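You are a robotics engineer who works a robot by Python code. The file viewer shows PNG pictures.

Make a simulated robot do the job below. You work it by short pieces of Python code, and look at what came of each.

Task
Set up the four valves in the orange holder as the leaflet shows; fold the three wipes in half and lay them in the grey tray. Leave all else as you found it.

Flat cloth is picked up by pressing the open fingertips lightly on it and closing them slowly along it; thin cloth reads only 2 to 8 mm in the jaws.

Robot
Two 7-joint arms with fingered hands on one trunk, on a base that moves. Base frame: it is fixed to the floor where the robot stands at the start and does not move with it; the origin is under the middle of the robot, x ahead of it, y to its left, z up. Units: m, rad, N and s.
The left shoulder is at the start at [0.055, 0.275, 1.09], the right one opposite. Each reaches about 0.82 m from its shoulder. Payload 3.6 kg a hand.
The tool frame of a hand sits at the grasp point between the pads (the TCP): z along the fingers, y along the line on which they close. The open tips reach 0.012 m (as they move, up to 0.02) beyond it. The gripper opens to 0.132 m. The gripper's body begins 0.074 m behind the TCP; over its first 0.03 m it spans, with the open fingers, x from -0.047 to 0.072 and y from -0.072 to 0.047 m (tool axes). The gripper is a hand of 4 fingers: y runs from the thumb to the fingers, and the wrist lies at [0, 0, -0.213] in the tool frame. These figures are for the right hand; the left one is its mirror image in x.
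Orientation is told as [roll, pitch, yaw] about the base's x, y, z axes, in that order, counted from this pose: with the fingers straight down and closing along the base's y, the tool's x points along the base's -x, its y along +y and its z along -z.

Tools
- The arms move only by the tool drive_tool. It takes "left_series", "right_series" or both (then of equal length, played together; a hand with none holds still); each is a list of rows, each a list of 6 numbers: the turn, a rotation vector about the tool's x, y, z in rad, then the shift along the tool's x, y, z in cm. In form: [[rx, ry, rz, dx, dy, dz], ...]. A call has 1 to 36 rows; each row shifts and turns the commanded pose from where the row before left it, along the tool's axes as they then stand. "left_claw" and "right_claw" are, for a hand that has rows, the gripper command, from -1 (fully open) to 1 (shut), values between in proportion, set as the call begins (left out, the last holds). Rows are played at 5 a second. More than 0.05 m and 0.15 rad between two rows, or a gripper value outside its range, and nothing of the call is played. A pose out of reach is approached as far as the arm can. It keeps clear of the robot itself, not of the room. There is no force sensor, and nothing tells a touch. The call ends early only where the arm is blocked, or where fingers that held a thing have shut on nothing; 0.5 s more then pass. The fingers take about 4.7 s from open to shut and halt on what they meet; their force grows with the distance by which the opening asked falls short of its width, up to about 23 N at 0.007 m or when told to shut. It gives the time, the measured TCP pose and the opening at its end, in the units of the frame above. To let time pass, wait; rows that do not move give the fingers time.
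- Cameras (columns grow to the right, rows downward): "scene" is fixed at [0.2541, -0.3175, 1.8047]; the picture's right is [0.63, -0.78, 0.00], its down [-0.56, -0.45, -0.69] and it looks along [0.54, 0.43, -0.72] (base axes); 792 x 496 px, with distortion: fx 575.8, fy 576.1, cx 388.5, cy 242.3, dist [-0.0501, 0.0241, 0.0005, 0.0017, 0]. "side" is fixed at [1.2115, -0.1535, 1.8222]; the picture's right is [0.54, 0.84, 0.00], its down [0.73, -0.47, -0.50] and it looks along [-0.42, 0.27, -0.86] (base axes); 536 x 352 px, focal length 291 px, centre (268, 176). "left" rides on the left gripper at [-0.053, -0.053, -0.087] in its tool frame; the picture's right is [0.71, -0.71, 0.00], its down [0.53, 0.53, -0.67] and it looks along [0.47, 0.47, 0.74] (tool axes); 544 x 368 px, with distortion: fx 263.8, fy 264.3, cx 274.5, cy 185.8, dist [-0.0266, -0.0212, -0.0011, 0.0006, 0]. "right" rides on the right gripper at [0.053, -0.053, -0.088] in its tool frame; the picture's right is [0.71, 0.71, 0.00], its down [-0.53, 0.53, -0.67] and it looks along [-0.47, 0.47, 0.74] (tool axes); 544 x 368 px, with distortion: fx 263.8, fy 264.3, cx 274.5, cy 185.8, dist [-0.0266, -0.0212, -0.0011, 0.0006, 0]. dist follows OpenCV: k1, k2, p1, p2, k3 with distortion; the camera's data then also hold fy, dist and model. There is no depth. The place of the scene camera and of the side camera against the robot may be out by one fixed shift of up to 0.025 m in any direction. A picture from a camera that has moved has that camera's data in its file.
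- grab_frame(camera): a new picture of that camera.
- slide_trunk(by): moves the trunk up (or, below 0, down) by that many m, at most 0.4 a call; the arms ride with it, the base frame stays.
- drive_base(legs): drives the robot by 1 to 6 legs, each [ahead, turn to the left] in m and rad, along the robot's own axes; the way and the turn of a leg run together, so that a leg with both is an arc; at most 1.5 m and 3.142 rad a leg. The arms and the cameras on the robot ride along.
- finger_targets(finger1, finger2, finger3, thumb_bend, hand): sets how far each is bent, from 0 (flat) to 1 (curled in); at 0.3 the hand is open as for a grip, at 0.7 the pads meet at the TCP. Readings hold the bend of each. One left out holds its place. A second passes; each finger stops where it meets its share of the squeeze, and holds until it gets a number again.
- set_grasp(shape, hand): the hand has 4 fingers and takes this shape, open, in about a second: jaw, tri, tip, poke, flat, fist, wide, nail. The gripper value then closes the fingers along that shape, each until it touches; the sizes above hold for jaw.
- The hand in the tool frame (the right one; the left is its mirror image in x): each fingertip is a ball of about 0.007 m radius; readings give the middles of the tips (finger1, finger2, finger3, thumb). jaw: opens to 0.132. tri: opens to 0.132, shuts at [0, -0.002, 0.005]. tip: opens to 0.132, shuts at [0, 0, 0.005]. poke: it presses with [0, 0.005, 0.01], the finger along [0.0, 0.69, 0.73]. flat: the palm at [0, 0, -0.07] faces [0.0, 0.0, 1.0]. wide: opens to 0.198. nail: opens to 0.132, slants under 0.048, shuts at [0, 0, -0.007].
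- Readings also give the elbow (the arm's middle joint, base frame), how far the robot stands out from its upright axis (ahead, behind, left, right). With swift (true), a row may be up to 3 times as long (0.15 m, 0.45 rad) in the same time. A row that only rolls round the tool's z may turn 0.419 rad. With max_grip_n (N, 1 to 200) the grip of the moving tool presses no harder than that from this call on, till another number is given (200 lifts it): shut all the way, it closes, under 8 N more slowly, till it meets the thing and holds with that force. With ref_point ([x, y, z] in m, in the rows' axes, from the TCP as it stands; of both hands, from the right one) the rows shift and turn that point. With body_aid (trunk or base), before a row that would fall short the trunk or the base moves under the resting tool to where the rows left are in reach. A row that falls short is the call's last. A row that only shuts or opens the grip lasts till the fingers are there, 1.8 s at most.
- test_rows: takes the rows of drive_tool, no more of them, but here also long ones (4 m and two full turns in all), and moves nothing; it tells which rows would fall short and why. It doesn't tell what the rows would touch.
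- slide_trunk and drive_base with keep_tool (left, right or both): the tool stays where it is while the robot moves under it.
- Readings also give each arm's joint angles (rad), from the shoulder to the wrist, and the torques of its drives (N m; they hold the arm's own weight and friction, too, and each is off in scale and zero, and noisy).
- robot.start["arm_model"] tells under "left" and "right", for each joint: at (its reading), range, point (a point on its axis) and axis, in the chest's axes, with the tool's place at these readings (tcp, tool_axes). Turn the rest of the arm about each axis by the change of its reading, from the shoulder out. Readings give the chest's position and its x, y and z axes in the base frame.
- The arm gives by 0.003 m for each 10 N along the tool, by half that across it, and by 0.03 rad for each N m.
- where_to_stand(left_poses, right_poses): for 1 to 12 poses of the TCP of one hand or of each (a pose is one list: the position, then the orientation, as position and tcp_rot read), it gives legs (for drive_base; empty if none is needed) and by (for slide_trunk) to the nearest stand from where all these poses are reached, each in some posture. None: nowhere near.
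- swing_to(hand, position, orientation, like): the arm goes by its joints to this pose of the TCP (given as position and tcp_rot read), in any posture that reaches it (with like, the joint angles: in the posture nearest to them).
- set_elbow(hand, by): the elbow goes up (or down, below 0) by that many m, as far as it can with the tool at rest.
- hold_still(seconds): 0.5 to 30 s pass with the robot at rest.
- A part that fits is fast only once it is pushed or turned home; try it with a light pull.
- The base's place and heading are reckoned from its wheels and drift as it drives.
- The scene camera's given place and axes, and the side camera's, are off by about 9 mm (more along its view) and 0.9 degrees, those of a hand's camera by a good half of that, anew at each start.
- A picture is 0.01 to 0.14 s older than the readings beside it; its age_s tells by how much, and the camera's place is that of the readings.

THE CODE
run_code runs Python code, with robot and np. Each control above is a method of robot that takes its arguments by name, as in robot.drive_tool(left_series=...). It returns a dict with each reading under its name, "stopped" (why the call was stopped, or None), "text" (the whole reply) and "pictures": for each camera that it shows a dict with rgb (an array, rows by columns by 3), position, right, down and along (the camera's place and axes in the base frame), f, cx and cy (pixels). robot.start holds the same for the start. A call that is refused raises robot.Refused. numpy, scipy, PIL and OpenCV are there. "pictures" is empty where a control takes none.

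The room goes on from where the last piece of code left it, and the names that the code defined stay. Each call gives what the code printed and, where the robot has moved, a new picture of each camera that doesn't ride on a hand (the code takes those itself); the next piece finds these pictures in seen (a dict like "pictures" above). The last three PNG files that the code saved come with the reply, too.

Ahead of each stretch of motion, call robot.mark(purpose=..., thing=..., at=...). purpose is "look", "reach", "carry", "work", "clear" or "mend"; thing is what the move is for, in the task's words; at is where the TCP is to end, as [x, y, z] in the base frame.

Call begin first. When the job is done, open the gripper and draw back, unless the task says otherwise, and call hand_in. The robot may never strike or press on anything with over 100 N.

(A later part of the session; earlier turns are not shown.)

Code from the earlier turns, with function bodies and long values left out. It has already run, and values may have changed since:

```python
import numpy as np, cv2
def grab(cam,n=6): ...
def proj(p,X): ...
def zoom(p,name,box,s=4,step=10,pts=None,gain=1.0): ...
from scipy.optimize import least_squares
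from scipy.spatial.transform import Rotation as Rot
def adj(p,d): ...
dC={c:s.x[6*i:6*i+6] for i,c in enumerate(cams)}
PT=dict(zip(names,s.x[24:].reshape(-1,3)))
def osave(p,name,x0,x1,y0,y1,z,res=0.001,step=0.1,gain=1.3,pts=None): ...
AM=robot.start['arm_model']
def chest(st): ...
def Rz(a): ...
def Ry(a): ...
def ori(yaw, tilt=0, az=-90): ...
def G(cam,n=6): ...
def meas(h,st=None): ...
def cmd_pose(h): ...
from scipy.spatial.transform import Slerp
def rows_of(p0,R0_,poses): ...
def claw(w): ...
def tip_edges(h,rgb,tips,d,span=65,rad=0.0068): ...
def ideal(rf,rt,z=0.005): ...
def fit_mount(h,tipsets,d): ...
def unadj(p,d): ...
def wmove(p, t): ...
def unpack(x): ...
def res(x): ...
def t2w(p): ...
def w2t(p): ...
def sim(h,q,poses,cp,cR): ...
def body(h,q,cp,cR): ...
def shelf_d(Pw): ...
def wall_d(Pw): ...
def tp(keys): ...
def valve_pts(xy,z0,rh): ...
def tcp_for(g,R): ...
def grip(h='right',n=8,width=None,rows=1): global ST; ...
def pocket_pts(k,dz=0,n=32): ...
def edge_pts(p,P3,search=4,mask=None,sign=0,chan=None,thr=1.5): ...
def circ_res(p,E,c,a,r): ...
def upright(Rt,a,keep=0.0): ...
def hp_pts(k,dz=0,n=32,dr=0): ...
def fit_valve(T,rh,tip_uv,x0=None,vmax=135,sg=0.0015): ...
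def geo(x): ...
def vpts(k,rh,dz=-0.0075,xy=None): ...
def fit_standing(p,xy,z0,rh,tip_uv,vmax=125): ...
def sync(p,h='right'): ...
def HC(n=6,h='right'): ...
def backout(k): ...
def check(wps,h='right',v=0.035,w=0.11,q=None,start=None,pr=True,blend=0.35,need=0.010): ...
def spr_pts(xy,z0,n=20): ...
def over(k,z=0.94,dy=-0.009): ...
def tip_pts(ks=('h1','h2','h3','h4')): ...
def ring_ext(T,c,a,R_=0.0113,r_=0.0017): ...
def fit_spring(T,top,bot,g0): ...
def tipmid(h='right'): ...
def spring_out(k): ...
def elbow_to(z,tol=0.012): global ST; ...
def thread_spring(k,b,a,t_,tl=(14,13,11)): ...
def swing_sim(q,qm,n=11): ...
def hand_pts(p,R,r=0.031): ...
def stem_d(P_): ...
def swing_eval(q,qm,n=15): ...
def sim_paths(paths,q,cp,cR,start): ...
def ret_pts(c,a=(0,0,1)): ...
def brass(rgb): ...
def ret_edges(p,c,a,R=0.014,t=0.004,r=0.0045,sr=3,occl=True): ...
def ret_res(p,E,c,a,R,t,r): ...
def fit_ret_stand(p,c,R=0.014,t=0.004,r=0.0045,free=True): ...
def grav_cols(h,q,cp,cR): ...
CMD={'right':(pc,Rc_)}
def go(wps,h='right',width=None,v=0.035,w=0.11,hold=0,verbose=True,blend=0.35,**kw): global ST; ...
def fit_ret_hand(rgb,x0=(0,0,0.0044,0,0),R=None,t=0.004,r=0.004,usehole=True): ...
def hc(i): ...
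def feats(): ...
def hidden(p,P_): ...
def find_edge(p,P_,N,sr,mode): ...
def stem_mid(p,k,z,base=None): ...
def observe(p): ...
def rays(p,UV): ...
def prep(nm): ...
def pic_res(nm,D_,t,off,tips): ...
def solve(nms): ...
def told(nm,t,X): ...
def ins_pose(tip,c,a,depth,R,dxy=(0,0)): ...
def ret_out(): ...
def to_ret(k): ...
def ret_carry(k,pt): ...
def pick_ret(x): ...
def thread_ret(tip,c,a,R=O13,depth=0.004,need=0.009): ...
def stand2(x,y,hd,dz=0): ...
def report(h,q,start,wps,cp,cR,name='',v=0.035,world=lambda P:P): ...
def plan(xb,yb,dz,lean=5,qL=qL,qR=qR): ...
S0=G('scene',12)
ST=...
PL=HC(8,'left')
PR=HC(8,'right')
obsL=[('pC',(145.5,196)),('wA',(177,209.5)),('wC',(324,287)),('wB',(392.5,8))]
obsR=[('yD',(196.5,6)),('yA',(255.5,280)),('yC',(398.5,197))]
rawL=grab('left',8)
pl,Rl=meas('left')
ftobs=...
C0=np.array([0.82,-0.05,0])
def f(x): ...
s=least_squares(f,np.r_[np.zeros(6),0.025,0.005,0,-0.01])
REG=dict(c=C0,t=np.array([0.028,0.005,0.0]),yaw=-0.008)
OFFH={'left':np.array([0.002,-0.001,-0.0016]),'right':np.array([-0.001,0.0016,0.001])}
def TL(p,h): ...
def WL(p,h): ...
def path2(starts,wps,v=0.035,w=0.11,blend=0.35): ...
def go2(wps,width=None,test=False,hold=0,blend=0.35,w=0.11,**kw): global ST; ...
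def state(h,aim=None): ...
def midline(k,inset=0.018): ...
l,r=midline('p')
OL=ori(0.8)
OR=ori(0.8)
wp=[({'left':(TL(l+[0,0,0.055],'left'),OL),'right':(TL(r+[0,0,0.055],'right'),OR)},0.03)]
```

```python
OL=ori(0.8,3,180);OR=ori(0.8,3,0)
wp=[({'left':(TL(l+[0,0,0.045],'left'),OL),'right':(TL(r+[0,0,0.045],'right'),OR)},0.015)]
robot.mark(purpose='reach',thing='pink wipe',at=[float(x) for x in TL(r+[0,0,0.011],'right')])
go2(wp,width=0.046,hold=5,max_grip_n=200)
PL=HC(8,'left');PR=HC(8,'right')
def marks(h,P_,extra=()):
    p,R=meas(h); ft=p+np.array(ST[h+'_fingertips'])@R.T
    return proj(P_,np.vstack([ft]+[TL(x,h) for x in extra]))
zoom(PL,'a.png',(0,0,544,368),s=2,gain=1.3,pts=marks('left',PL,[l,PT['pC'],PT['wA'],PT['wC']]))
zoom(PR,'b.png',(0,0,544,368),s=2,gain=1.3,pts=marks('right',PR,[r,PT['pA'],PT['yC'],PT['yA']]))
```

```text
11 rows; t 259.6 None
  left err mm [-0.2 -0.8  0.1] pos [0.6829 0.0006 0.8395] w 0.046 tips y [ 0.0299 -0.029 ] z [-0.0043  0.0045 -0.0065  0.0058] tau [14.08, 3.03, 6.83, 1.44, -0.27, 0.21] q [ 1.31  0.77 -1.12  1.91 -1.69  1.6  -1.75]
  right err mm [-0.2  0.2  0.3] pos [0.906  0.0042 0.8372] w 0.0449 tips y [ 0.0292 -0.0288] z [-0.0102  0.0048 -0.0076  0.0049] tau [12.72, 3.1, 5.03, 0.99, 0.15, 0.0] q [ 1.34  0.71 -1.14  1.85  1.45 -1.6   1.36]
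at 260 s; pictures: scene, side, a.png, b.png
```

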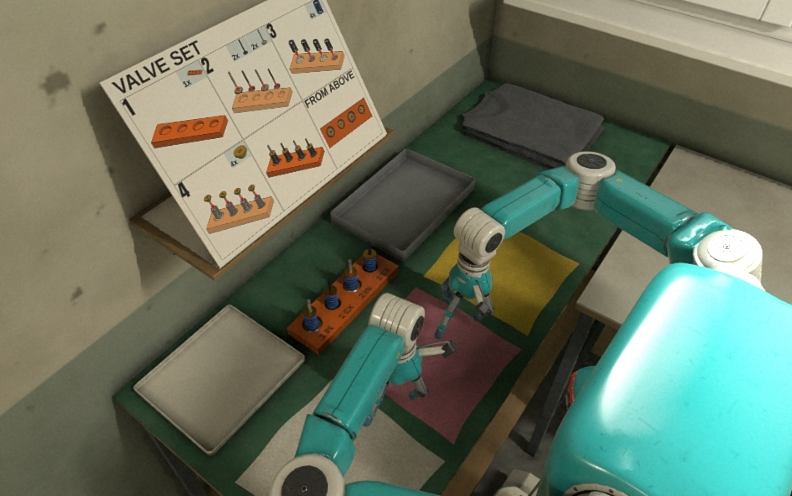

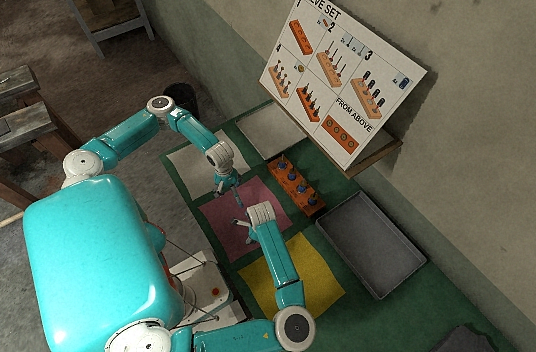

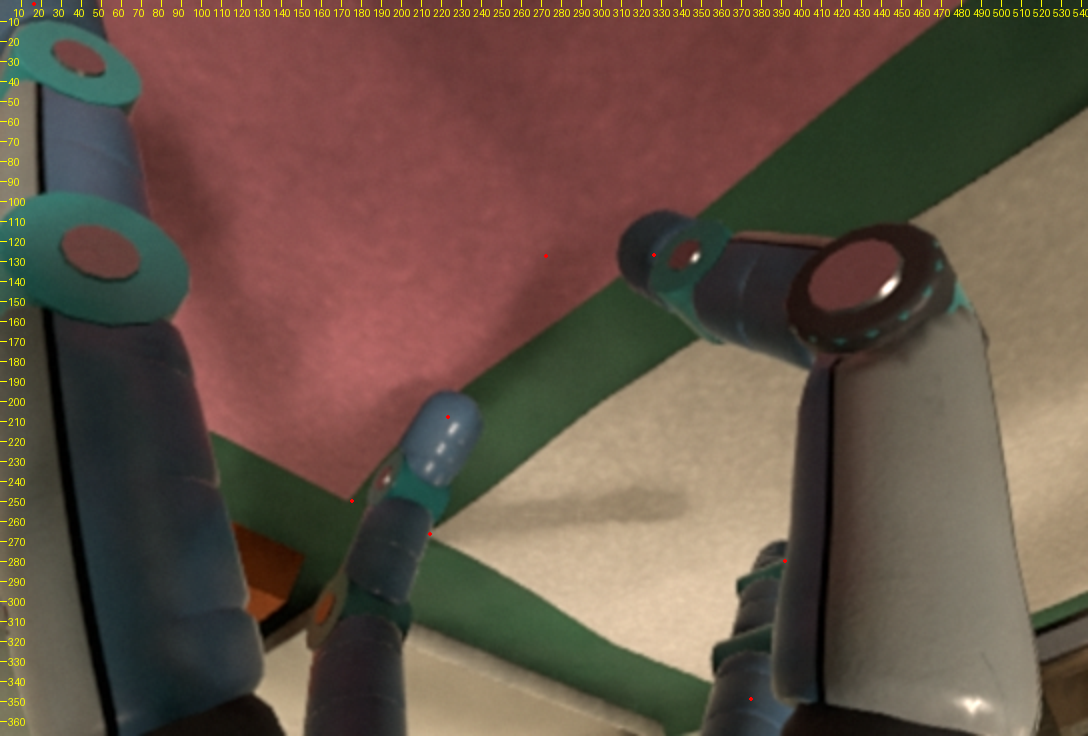

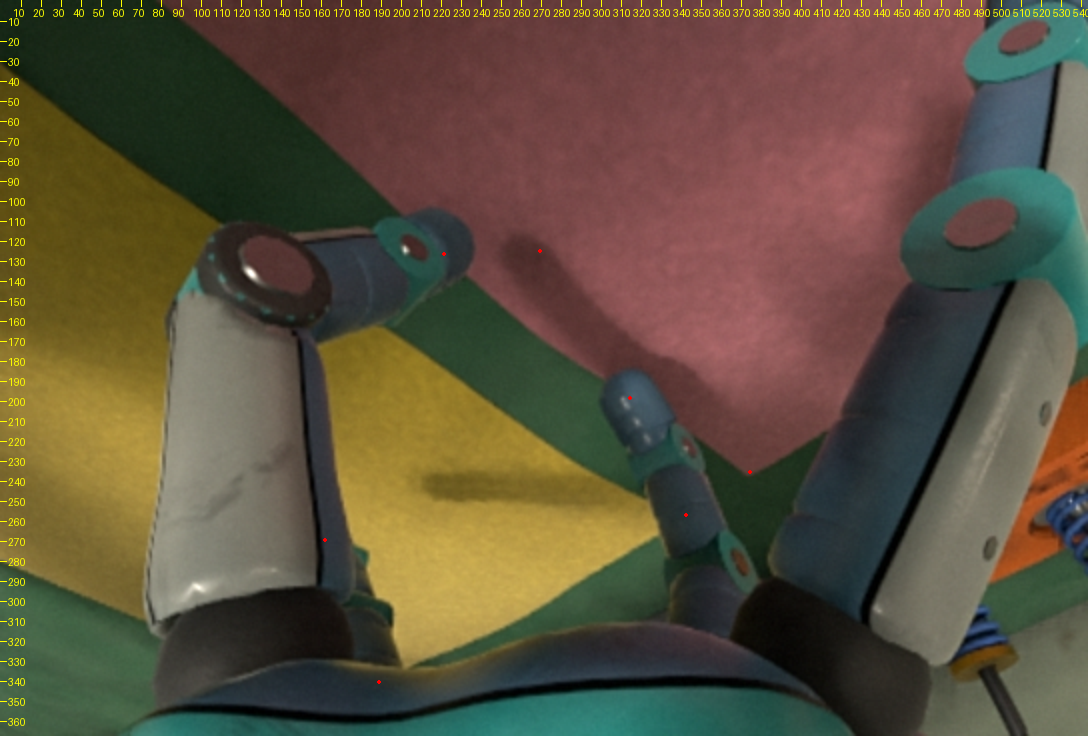

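```python
print(ST['left_fingertips'],ST['right_fingertips'])
wp=[({'left':(TL(l+[0,0,0.022],'left'),OL),'right':(TL(r+[0,0,0.022],'right'),OR)},0.012),({'left':(TL(l+[0,0,0.0105],'left'),OL),'right':(TL(r+[0,0,0.0105],'right'),OR)},0.005)]
go2(wp)
PL=HC(8,'left');PR=HC(8,'right')
zoom(PL,'a.png',(150,60,420,280),s=4,gain=1.5,pts=marks('left',PL,[l]))
zoom(PR,'b.png',(150,60,420,280),s=4,gain=1.5,pts=marks('right',PR,[r]))
```

```text
[[-0.0898, 0.0004, -0.0043], [-0.0003, 0.0299, 0.0045], [0.0944, -0.0001, -0.0065], [0.0004, -0.029, 0.0058]] [[0.0966, -0.0004, -0.0102], [0.0, 0.0292, 0.0048], [-0.0935, -0.0001, -0.0076], [0.0001, -0.0288, 0.0049]]
7 rows; t 261.5 None
  left err mm [ 0.8 -1.1  5.9] pos [0.6839 0.0003 0.8108] w 0.0467 tips y [ 0.0299 -0.029 ] z [-0.0043  0.0045 -0.0065  0.0058] tau [10.01, 2.63, 3.27, 0.49, -0.52, 0.18] q [ 1.26  0.75 -1.15  1.89 -1.74  1.56 -1.77]
  right err mm [-0.2  0.4  7.5] pos [0.906  0.0044 0.8099] w 0.0474 tips y [ 0.03   -0.0301] z [-0.0102  0.0049 -0.0076  0.004 ] tau [8.32, 1.31, 1.29, 0.59, -0.17, 0.43] q [ 1.29  0.69 -1.17  1.83  1.4  -1.56  1.34]
at 261 s; pictures: scene, side, a.png, b.png
```

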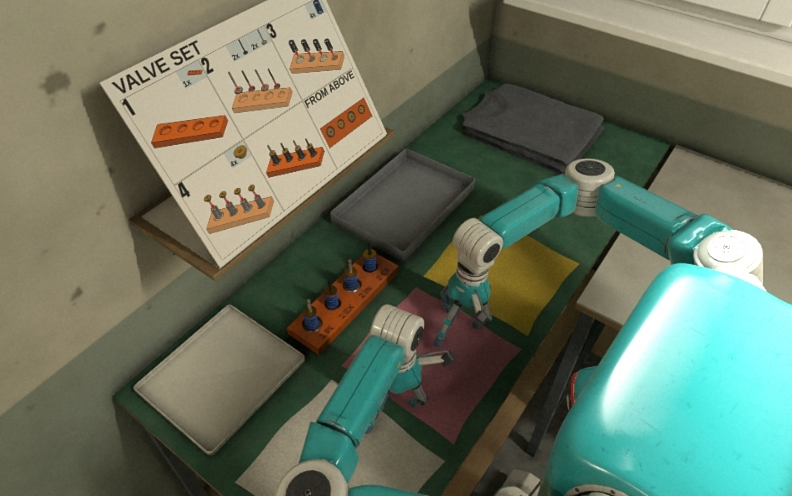

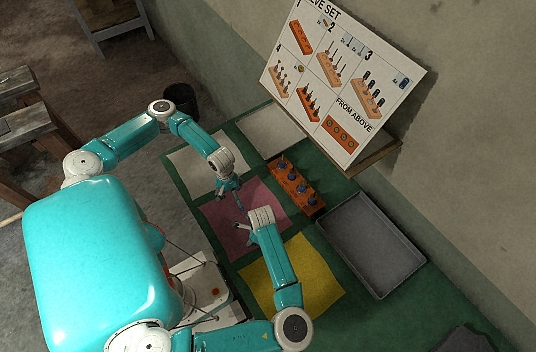

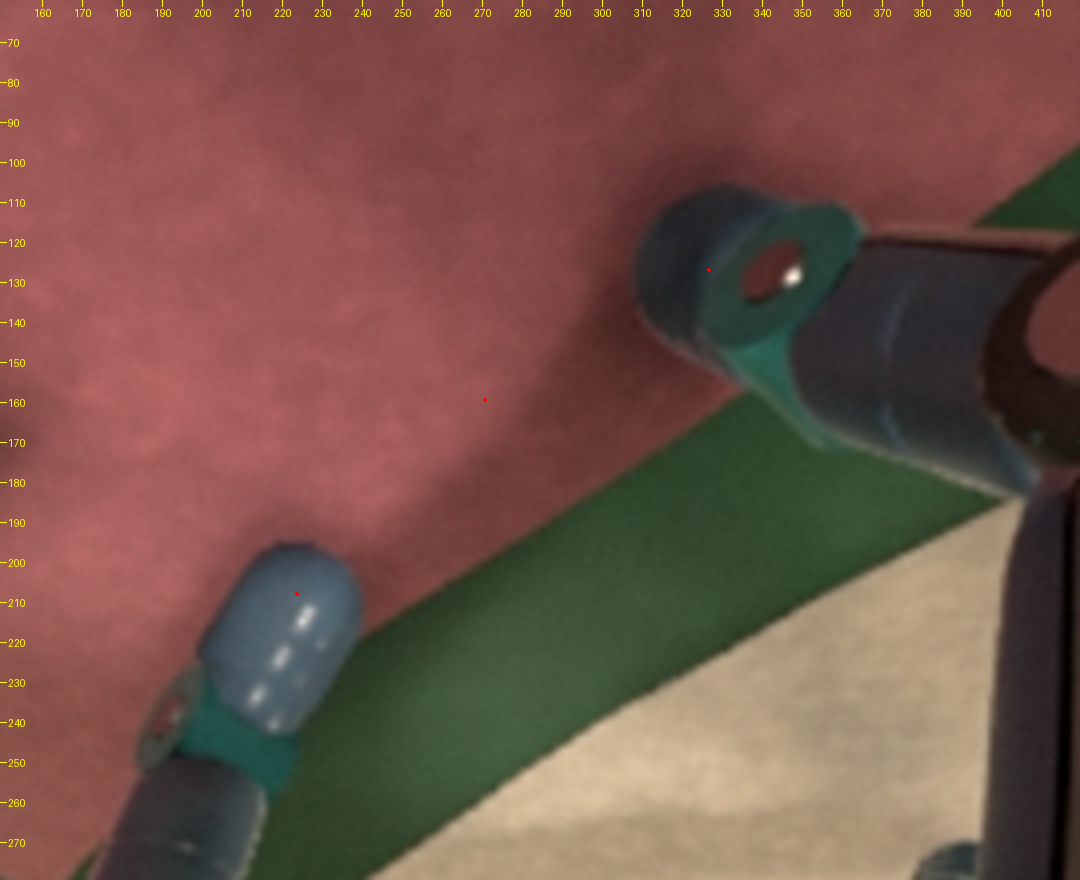

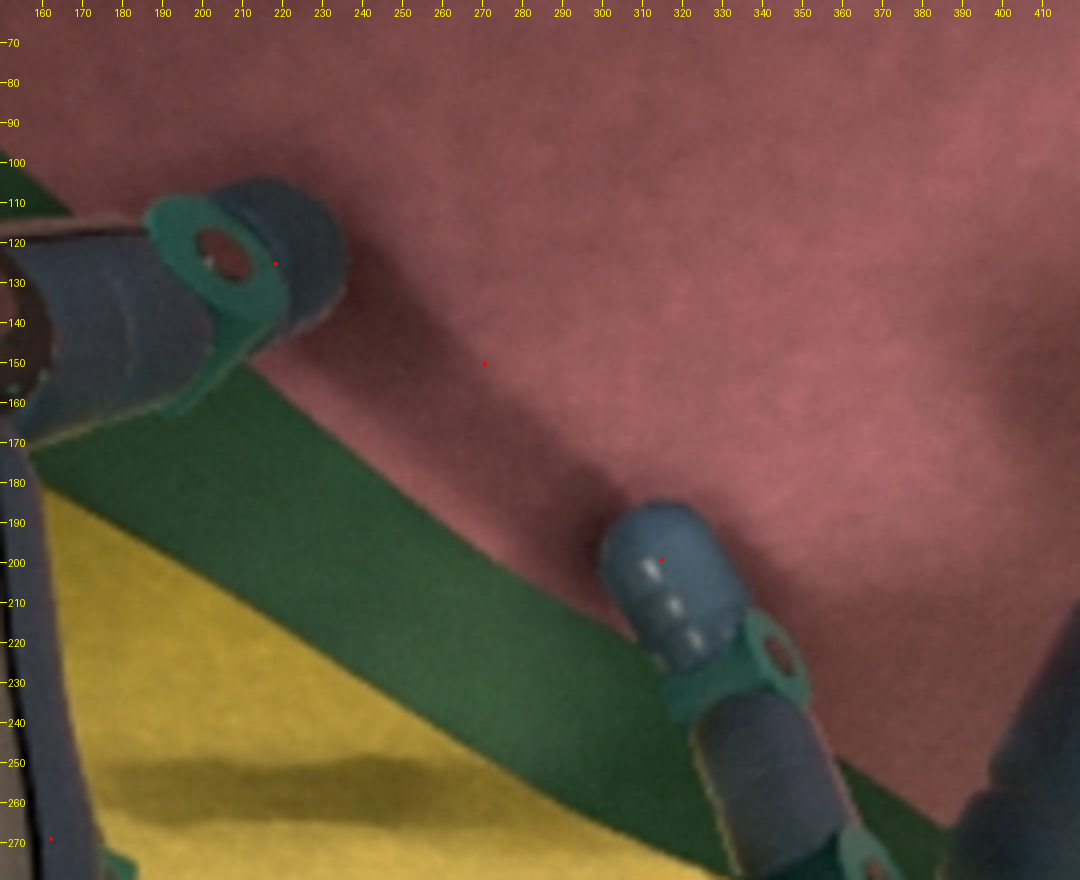

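```python
ZC={'left':0.8108,'right':0.8099}
pl=CMD['left'][0].copy();pr=CMD['right'][0].copy();pl[2]=ZC['left']-0.0025;pr[2]=ZC['right']-0.0025
robot.mark(purpose='work',thing='pink wipe',at=[float(x) for x in pr])
go2([({'left':(pl,OL),'right':(pr,OR)},0.01)],width=0.0,hold=8)
PL=HC(8,'left');PR=HC(8,'right')
zoom(PL,'a.png',(0,0,544,368),s=2,gain=1.5)
zoom(PR,'b.png',(0,0,544,368),s=2,gain=1.5)
```

```text
2 rows; t 263.1 stopped in row 5 (left hand): the held thing left the tool; the commanded pose is now the measured one
  left err mm [ 0.3 -0.3  3.5] pos [0.6833 0.0011 0.8118] w 0.0028 tips y [ 0.0115 -0.0091] z [-0.007   0.0052 -0.0065  0.0066] tau [11.7, 3.19, 4.66, 1.06, -0.3, 0.03] q [ 1.26  0.75 -1.15  1.89 -1.74  1.56 -1.76]
  right err mm [ 0.1 -2.7  4.4] pos [0.9063 0.0013 0.8118] w 0.0016 tips y [ 0.0114 -0.0071] z [-0.0103  0.0053 -0.009   0.0066] tau [10.81, 2.93, 3.35, -0.22, -1.08, 0.66] q [ 1.29  0.69 -1.17  1.84  1.4  -1.56  1.35]
at 263 s; pictures: scene, side, a.png, b.png
```

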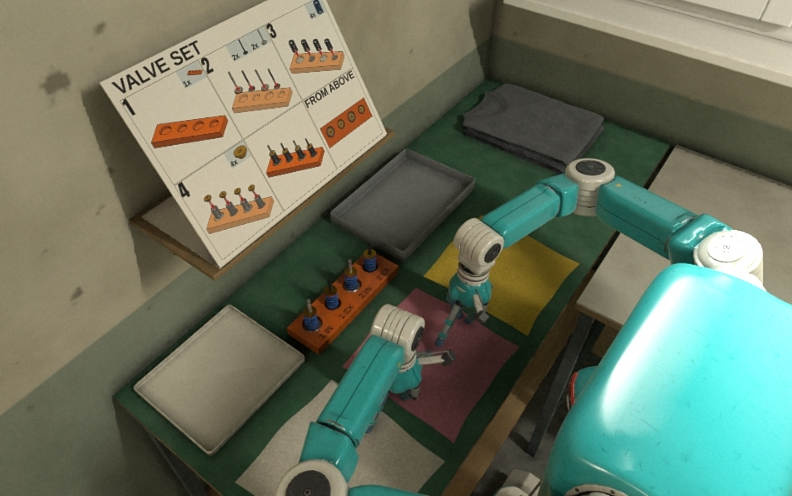

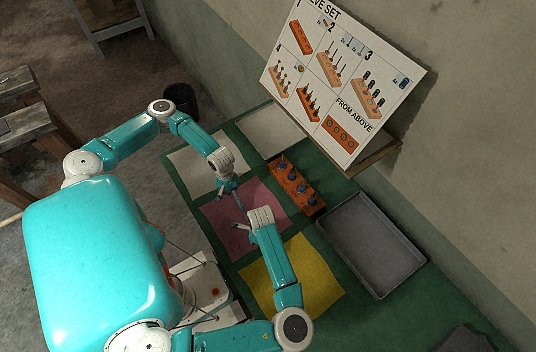

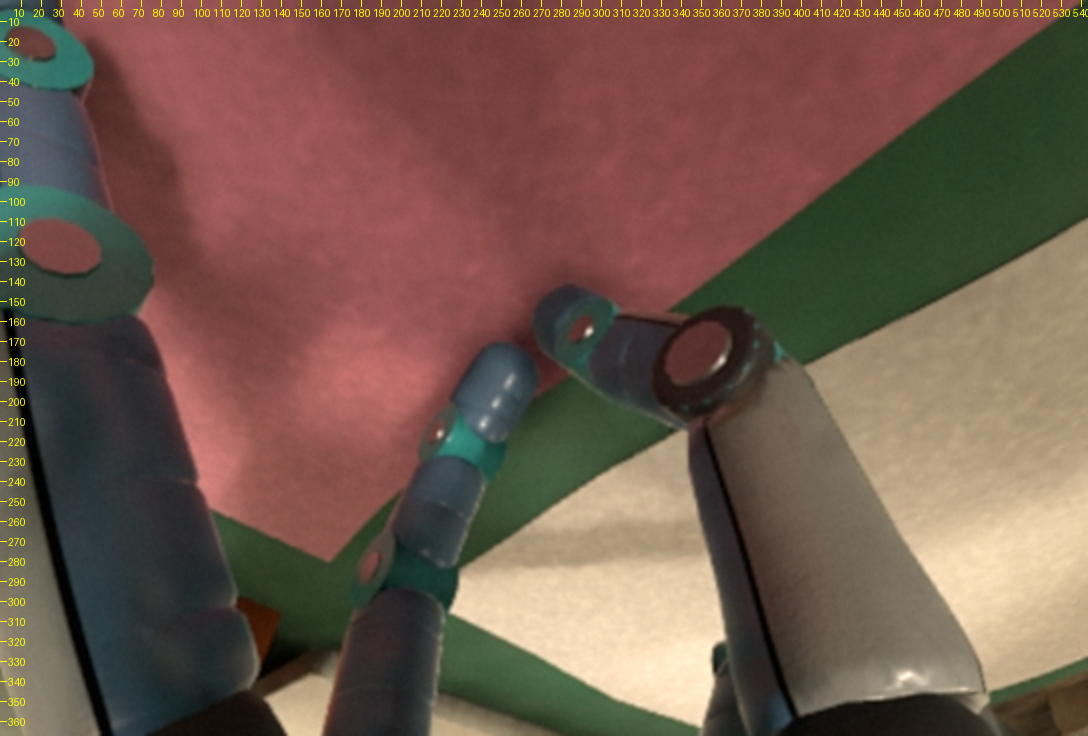

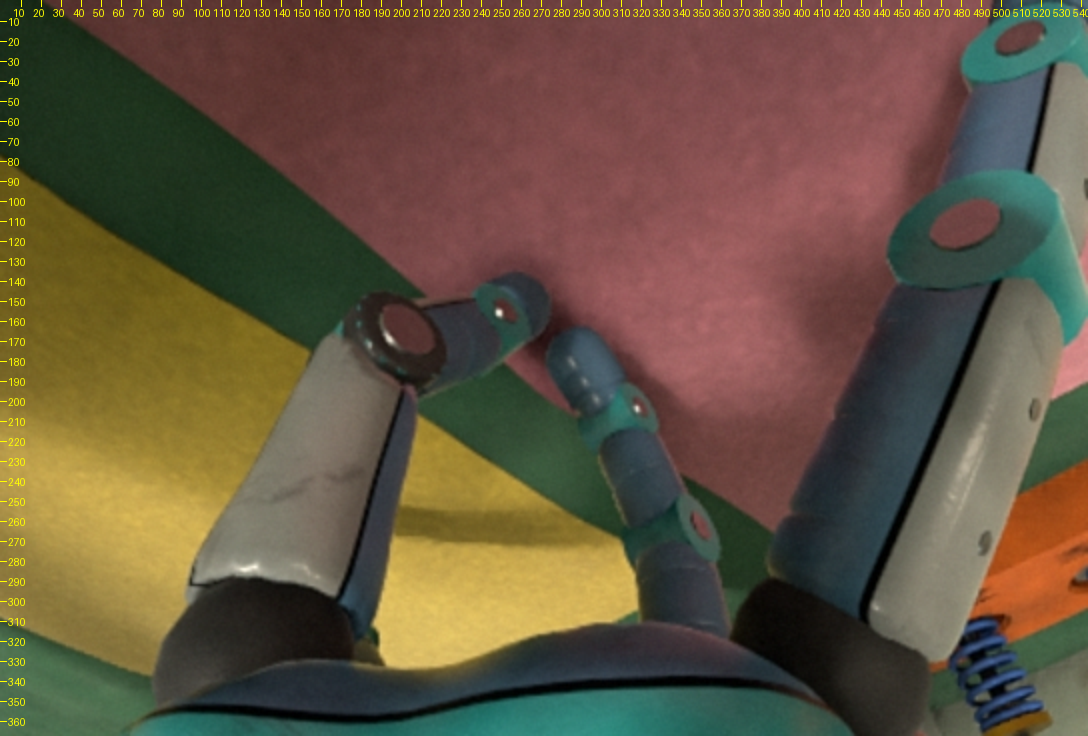

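```python
S=G('scene',10);D=G('side',10)
osave(S,'a.png',0.6,1.05,-0.2,0.25,0.795,res=0.0005,step=0.05,gain=1.7,pts=[PT['p'+c] for c in 'ABCD'])
osave(D,'b.png',0.6,1.05,-0.2,0.25,0.795,res=0.0005,step=0.05,gain=1.7,pts=[PT['p'+c] for c in 'ABCD'])
zoom(PR,'c.png',(190,100,360,240),s=6,gain=2.0)
print(ST['text'][:1500])
```

```text
clock: 263.1
left_position: [0.6831, -0.0007, 0.8117]
left_tcp_rot: [-0.002, -0.052, 0.009]
left_grip_width: 0.0028
left_shape: tip
left_bend: [0.07, 0.67, 0.07, 0.7]
left_fingertips: [[-0.0941, 0.0009, -0.007], [0.0001, 0.0115, 0.0052], [0.0944, -0.0001, -0.0065], [-0.0004, -0.0091, 0.0066]]
left_joint angles: [1.265, 0.75, -1.154, 1.892, -1.744, 1.559, -1.763]
left_joint torques: [11.7, 3.19, 4.66, 1.06, -0.3, 0.03, -0.04]
left_elbow: [0.3948, -0.0849, 1.0201]
right_position: [0.9063, 0.0013, 0.8118]
right_tcp_rot: [-0.004, 0.051, 0.019]
right_grip_width: 0.0016
right_shape: tip
right_bend: [0.05, 0.67, 0.06, 0.71]
right_fingertips: [[0.0967, 0.0002, -0.0103], [0.0004, 0.0114, 0.0053], [-0.0968, 0.0004, -0.009], [0.0002, -0.0071, 0.0066]]
right_joint angles: [1.292, 0.693, -1.166, 1.841, 1.4, -1.562, 1.347]
right_joint torques: [10.81, 2.93, 3.35, -0.22, -1.08, 0.66, 0.03]
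right_elbow: [1.193, -0.083, 1.0201]
left joints allow a turn about the tool's z of: [1.222, -4.887]
right joints allow a turn about the tool's z of: [1.745, -4.363]
trunk travel left (down, up): [-0.343, 0.333]
robot x, y, heading: [0.8003, -0.4235, 1.562]
stands out: [0.47, 0.26, 0.47, 0.45]
chest position: [0.801, -0.4083, 1.0662]
chest axes: [[0.0074, 0.9978, -0.0653], [-1.0, 0.0075, 0.0001], [0.0006, 0.0653, 0.9979]]
stopped in row 5 (left hand): the held thing left the tool; the commanded pose is now the measured one
at 263 s; pictures: a.png, b.png, c.png
```

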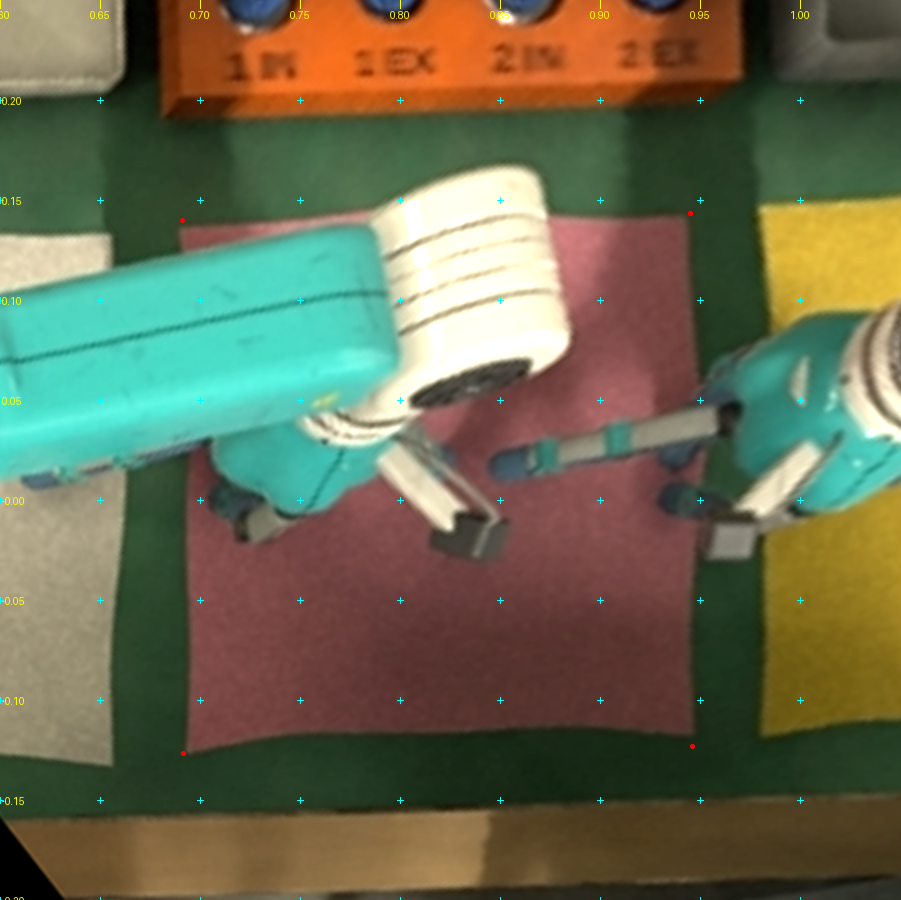

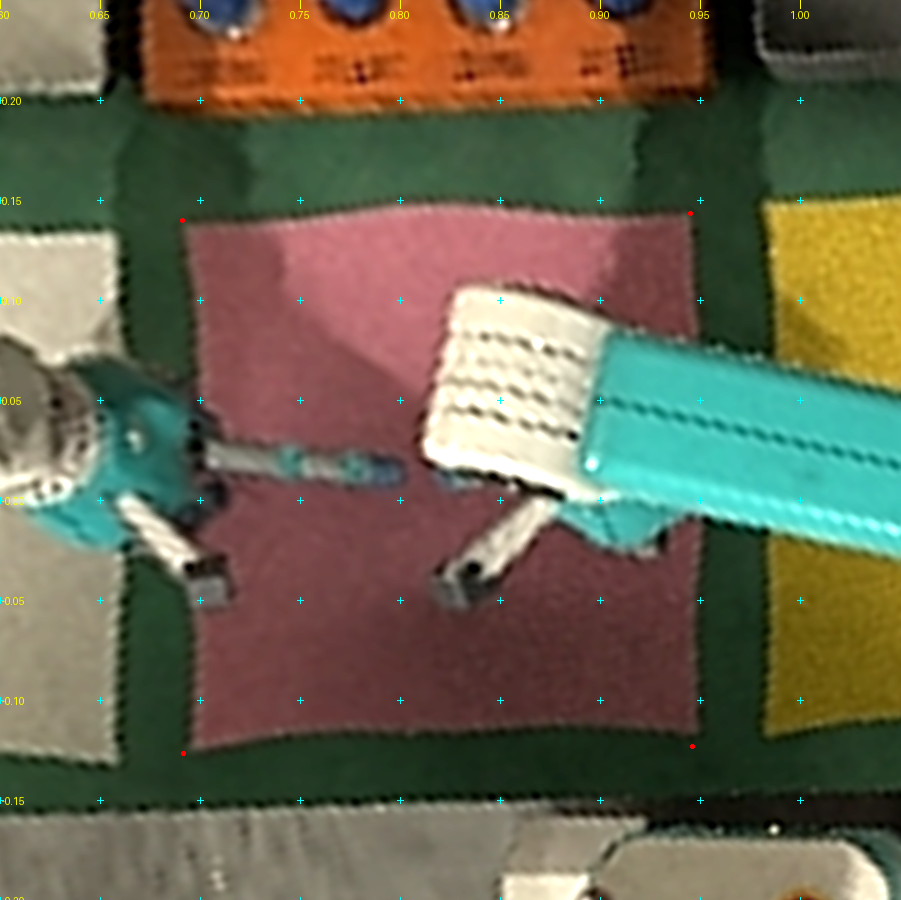

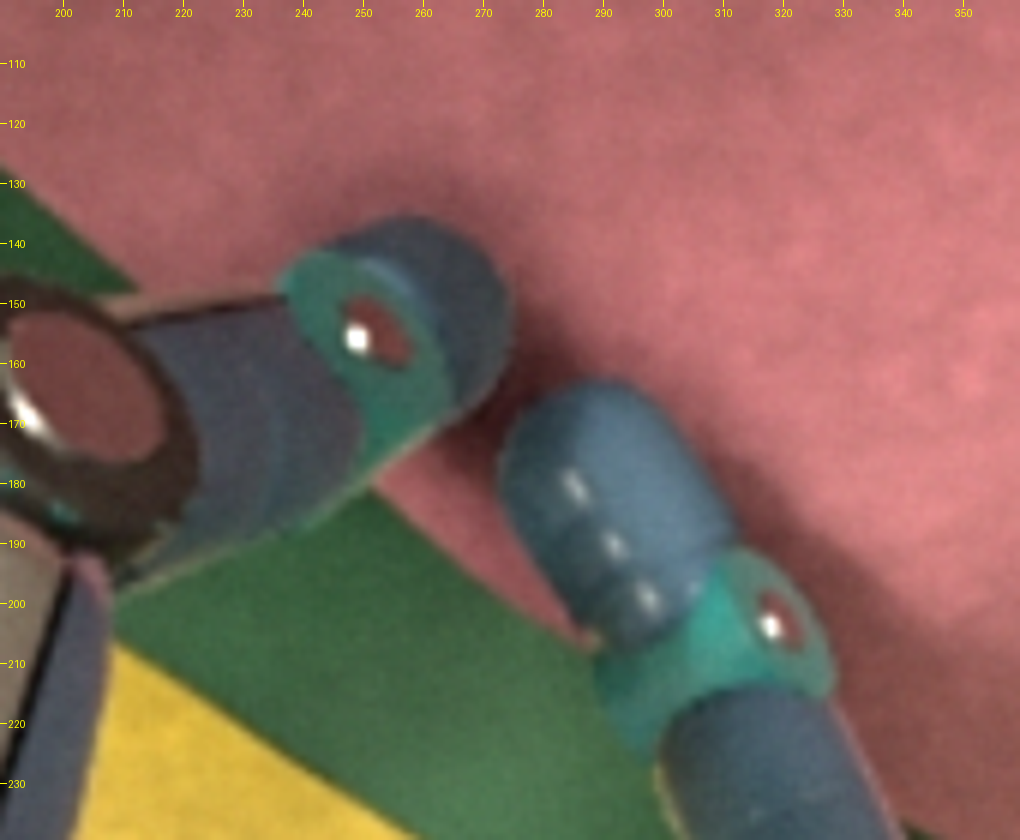

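```python
pl=CMD['left'][0]+[0,0,0.016];pr=CMD['right'][0]+[0,0,0.016]
robot.mark(purpose='work',thing='pink wipe',at=[float(x) for x in pr])
go2([({'left':(pl,OL),'right':(pr,OR)},0.006)])
PL=HC(8,'left');PR=HC(8,'right')
zoom(PL,'a.png',(0,0,544,368),s=2,gain=1.5)
zoom(PR,'b.png',(0,0,544,368),s=2,gain=1.5)
```

```text
5 rows; t 264.7 None
  left err mm [0.2 0.2 0.8] pos [0.6836 0.0015 0.8249] w 0.0016 tips y [ 0.0054 -0.0037] z [0.0029 0.0043 0.0044 0.0032] tau [13.21, 4.13, 6.29, 1.66, -0.29, 0.2] q [ 1.29  0.76 -1.14  1.9  -1.71  1.58 -1.76]
  right err mm [-0.2  0.5 -0.5] pos [0.906  0.0045 0.8233] w 0.0 tips y [ 0.0045 -0.004 ] z [ 0.0004  0.0061 -0.0013  0.0034] tau [12.64, 2.98, 4.99, 1.61, 0.09, 0.04] q [ 1.31  0.7  -1.15  1.85  1.42 -1.58  1.35]
at 265 s; pictures: scene, side, a.png, b.png
```

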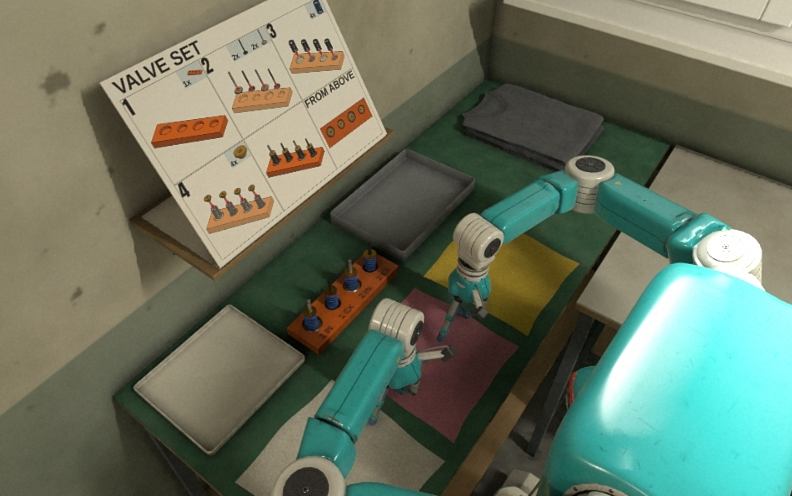

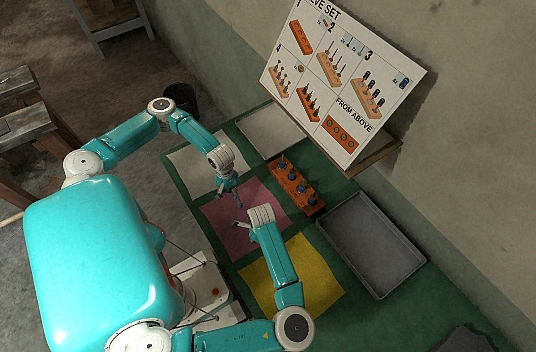

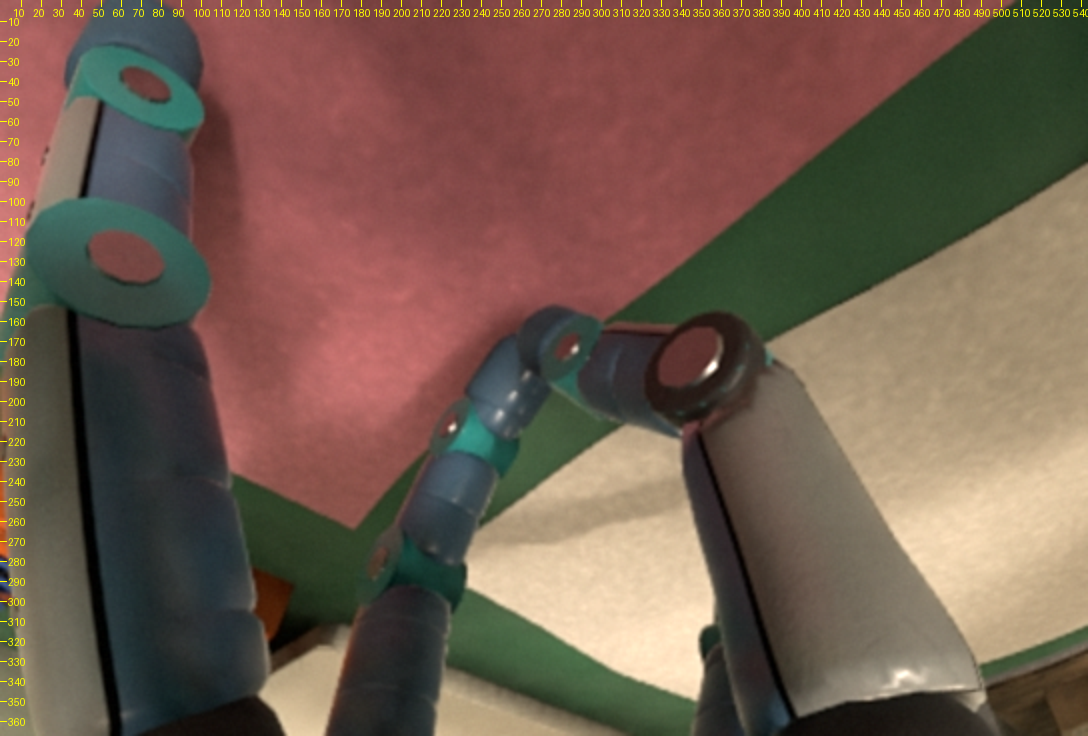

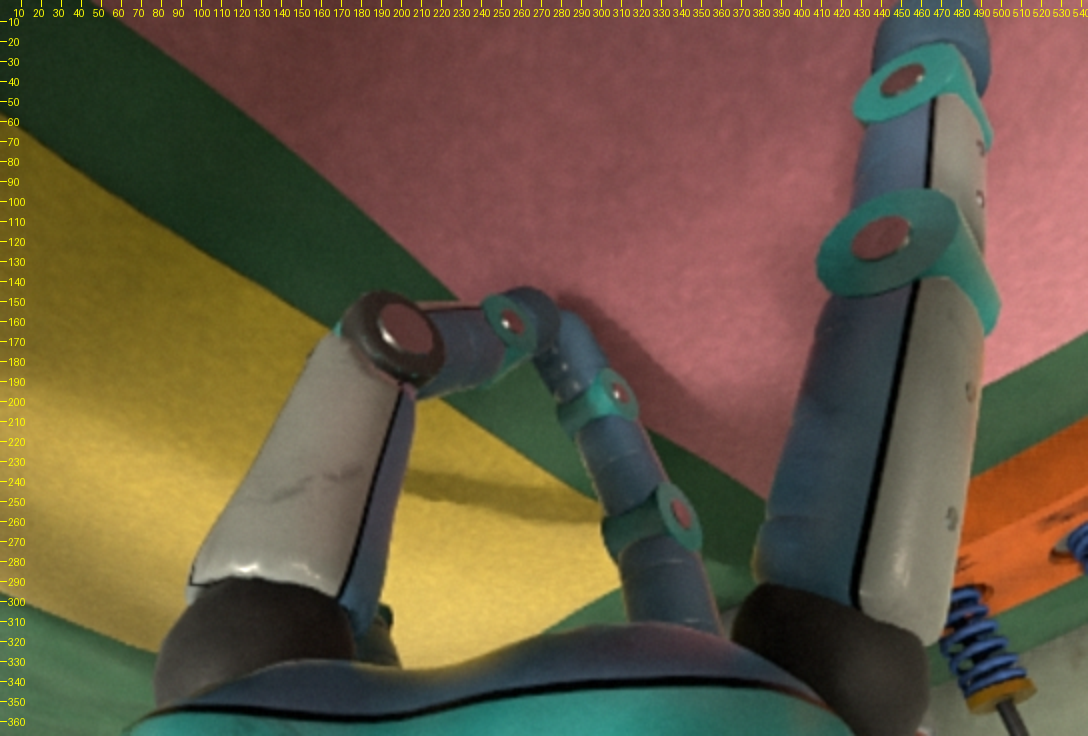

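```python
S=G('scene',12);D=G('side',12)
osave(S,'a.png',0.6,1.05,-0.2,0.25,0.793,res=0.0005,step=0.05,gain=1.9,pts=[PT['p'+c] for c in 'ABCD'])
def toW(P_,h):
    q=dict(P_); q['position']=WL(P_['position'],h)
    for k in ('right','down','along'): q[k]=Rz(REG['yaw'])@np.array(P_[k])
    return q
osave(toW(PR,'right'),'b.png',0.85,1.05,-0.06,0.2,0.793,res=0.0003,step=0.05,gain=1.6,pts=[PT['p'+c] for c in 'ABCD'])
osave(S0,'c.png',0.6,1.05,-0.2,0.25,0.793,res=0.0005,step=0.05,gain=1.5,pts=[PT['p'+c] for c in 'ABCD'])
print(ST['left_bend'],ST['right_bend'],ST['left_fingertips'],ST['right_fingertips'])
```

```text
[0.25, 0.71, 0.26, 0.73] [0.19, 0.71, 0.19, 0.71] [[-0.078, -0.0001, 0.0029], [0.0001, 0.0054, 0.0043], [0.0772, 0.0002, 0.0044], [-0.0005, -0.0037, 0.0032]] [[0.0835, 0.0003, 0.0004], [0.001, 0.0045, 0.0061], [-0.0839, -0.0001, -0.0013], [0.0, -0.004, 0.0034]]
at 265 s; pictures: a.png, b.png, c.png
```

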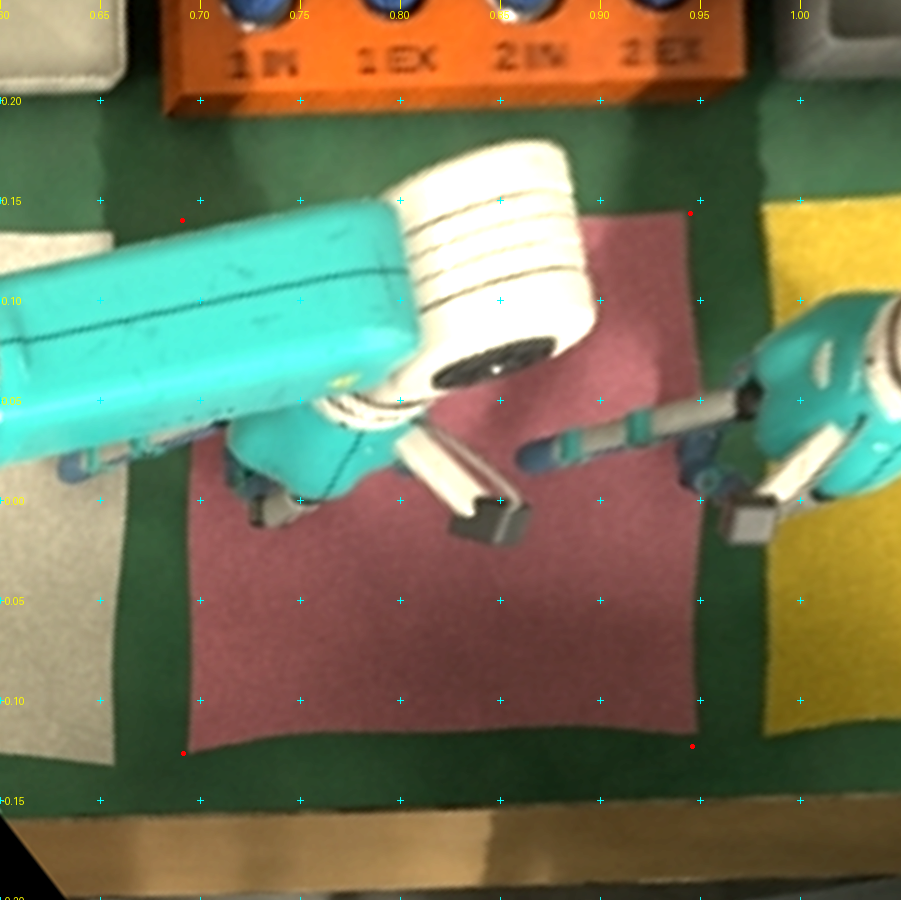

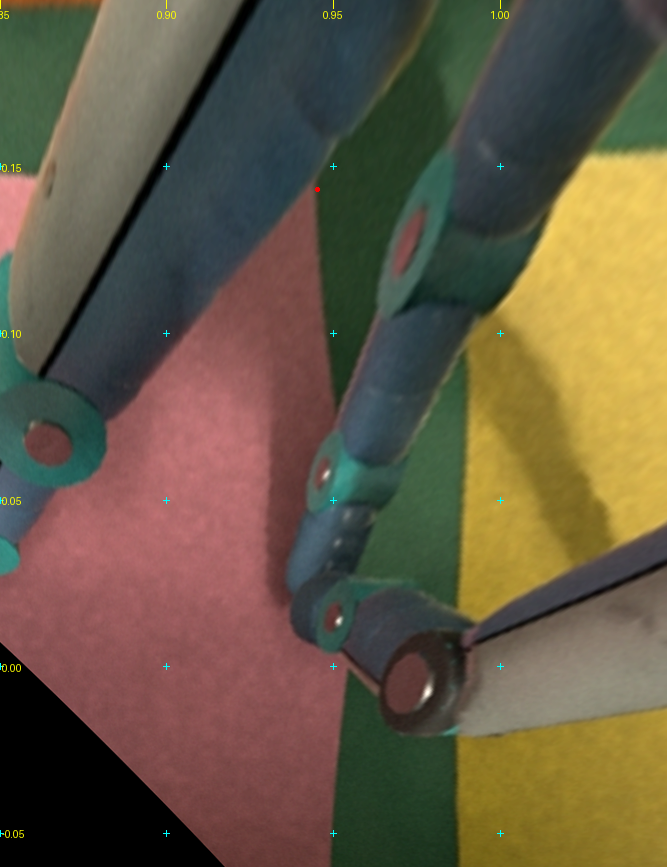

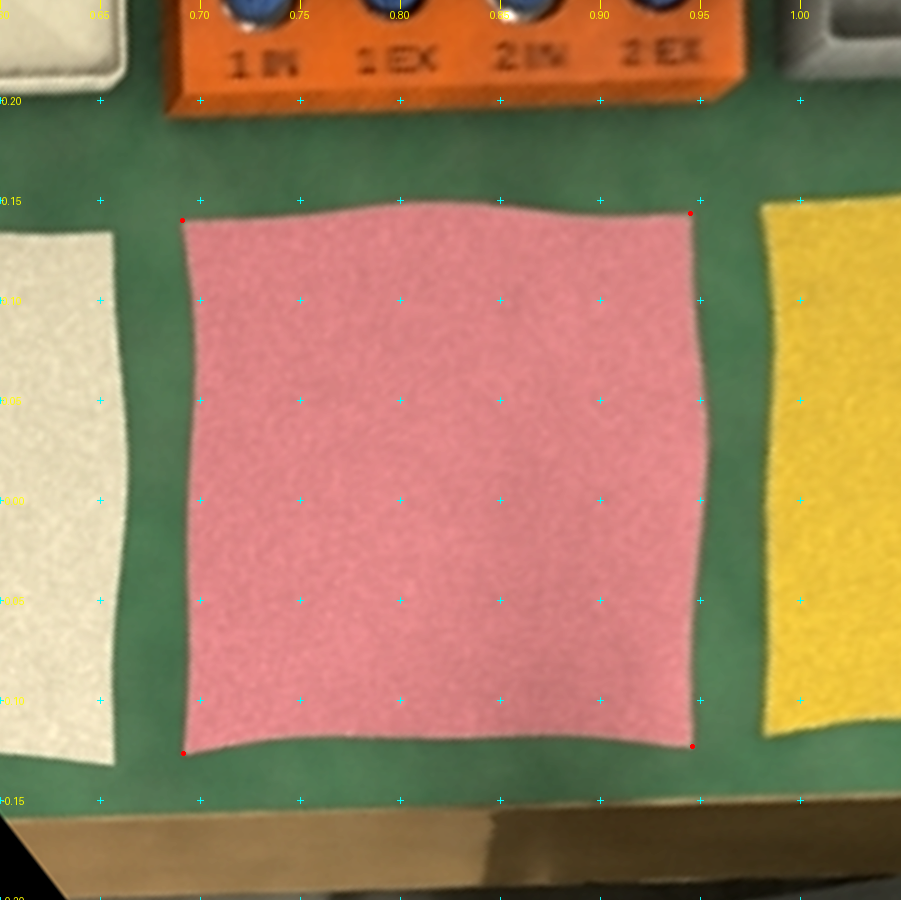

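```python
l=np.array([0.7145,0.006,0.793]); r=np.array([0.932,0.012,0.793])
OL=ori(0.8+6,2,180);OR=ori(0.8-6,2,0)
def at(p,h,z): 
    q=TL(p,h); q[2]=z; return q
robot.mark(purpose='mend',thing='pink wipe',at=[float(x) for x in at(r,'right',0.8105)])
go2([({'left':(at(l,'left',0.826),OL),'right':(at(r,'right',0.825),OR)},0.003)],width=0.112,hold=10)
print(ST['left_bend'],ST['right_bend'])
go2([({'left':(at(l,'left',0.8105),OL),'right':(at(r,'right',0.810),OR)},0.005)])
PL=HC(8,'left');PR=HC(8,'right')
zoom(PL,'a.png',(0,0,544,368),s=2,gain=1.5)
zoom(PR,'b.png',(0,0,544,368),s=2,gain=1.5)
```

```text
2 rows; t 267.2 None
  left err mm [ 0.3 -0.7  0.7] pos [0.6844 0.0002 0.8267] w 0.1127 tips y [ 0.0633 -0.0625] z [-0.0065  0.0055 -0.0089  0.0053] tau [13.55, 3.82, 6.99, 1.38, -0.33, 0.19] q [ 1.3   0.74 -1.14  1.9  -1.71  1.6  -1.64]
  right err mm [ 0.1  0.4 -0.4] pos [0.9046 0.0065 0.8246] w 0.1139 tips y [ 0.0634 -0.0631] z [-0.0053  0.0047 -0.0089  0.0049] tau [13.25, 2.36, 4.97, 1.66, 0.12, 0.0] q [ 1.32  0.68 -1.15  1.83  1.42 -1.6   1.46]
[0.08, 0.36, 0.06, 0.36] [0.1, 0.36, 0.06, 0.35]
5 rows; t 268.4 None
  left err mm [0.1 0.1 0.6] pos [0.6842 0.001  0.8111] w 0.1127 tips y [ 0.0633 -0.0625] z [-0.0065  0.0055 -0.0089  0.0053] tau [13.64, 2.17, 6.41, 1.34, -0.32, 0.25] q [ 1.27  0.74 -1.16  1.88 -1.74  1.58 -1.64]
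  right err mm [0.2 0.7 0.2] pos [0.9047 0.0068 0.8102] w 0.1139 tips y [ 0.0634 -0.0631] z [-0.0053  0.0047 -0.0089  0.0049] tau [12.62, 3.51, 4.65, 1.78, 0.17, -0.13] q [ 1.29  0.68 -1.16  1.82  1.39 -1.58  1.45]
at 268 s; pictures: scene, side, a.png, b.png
```

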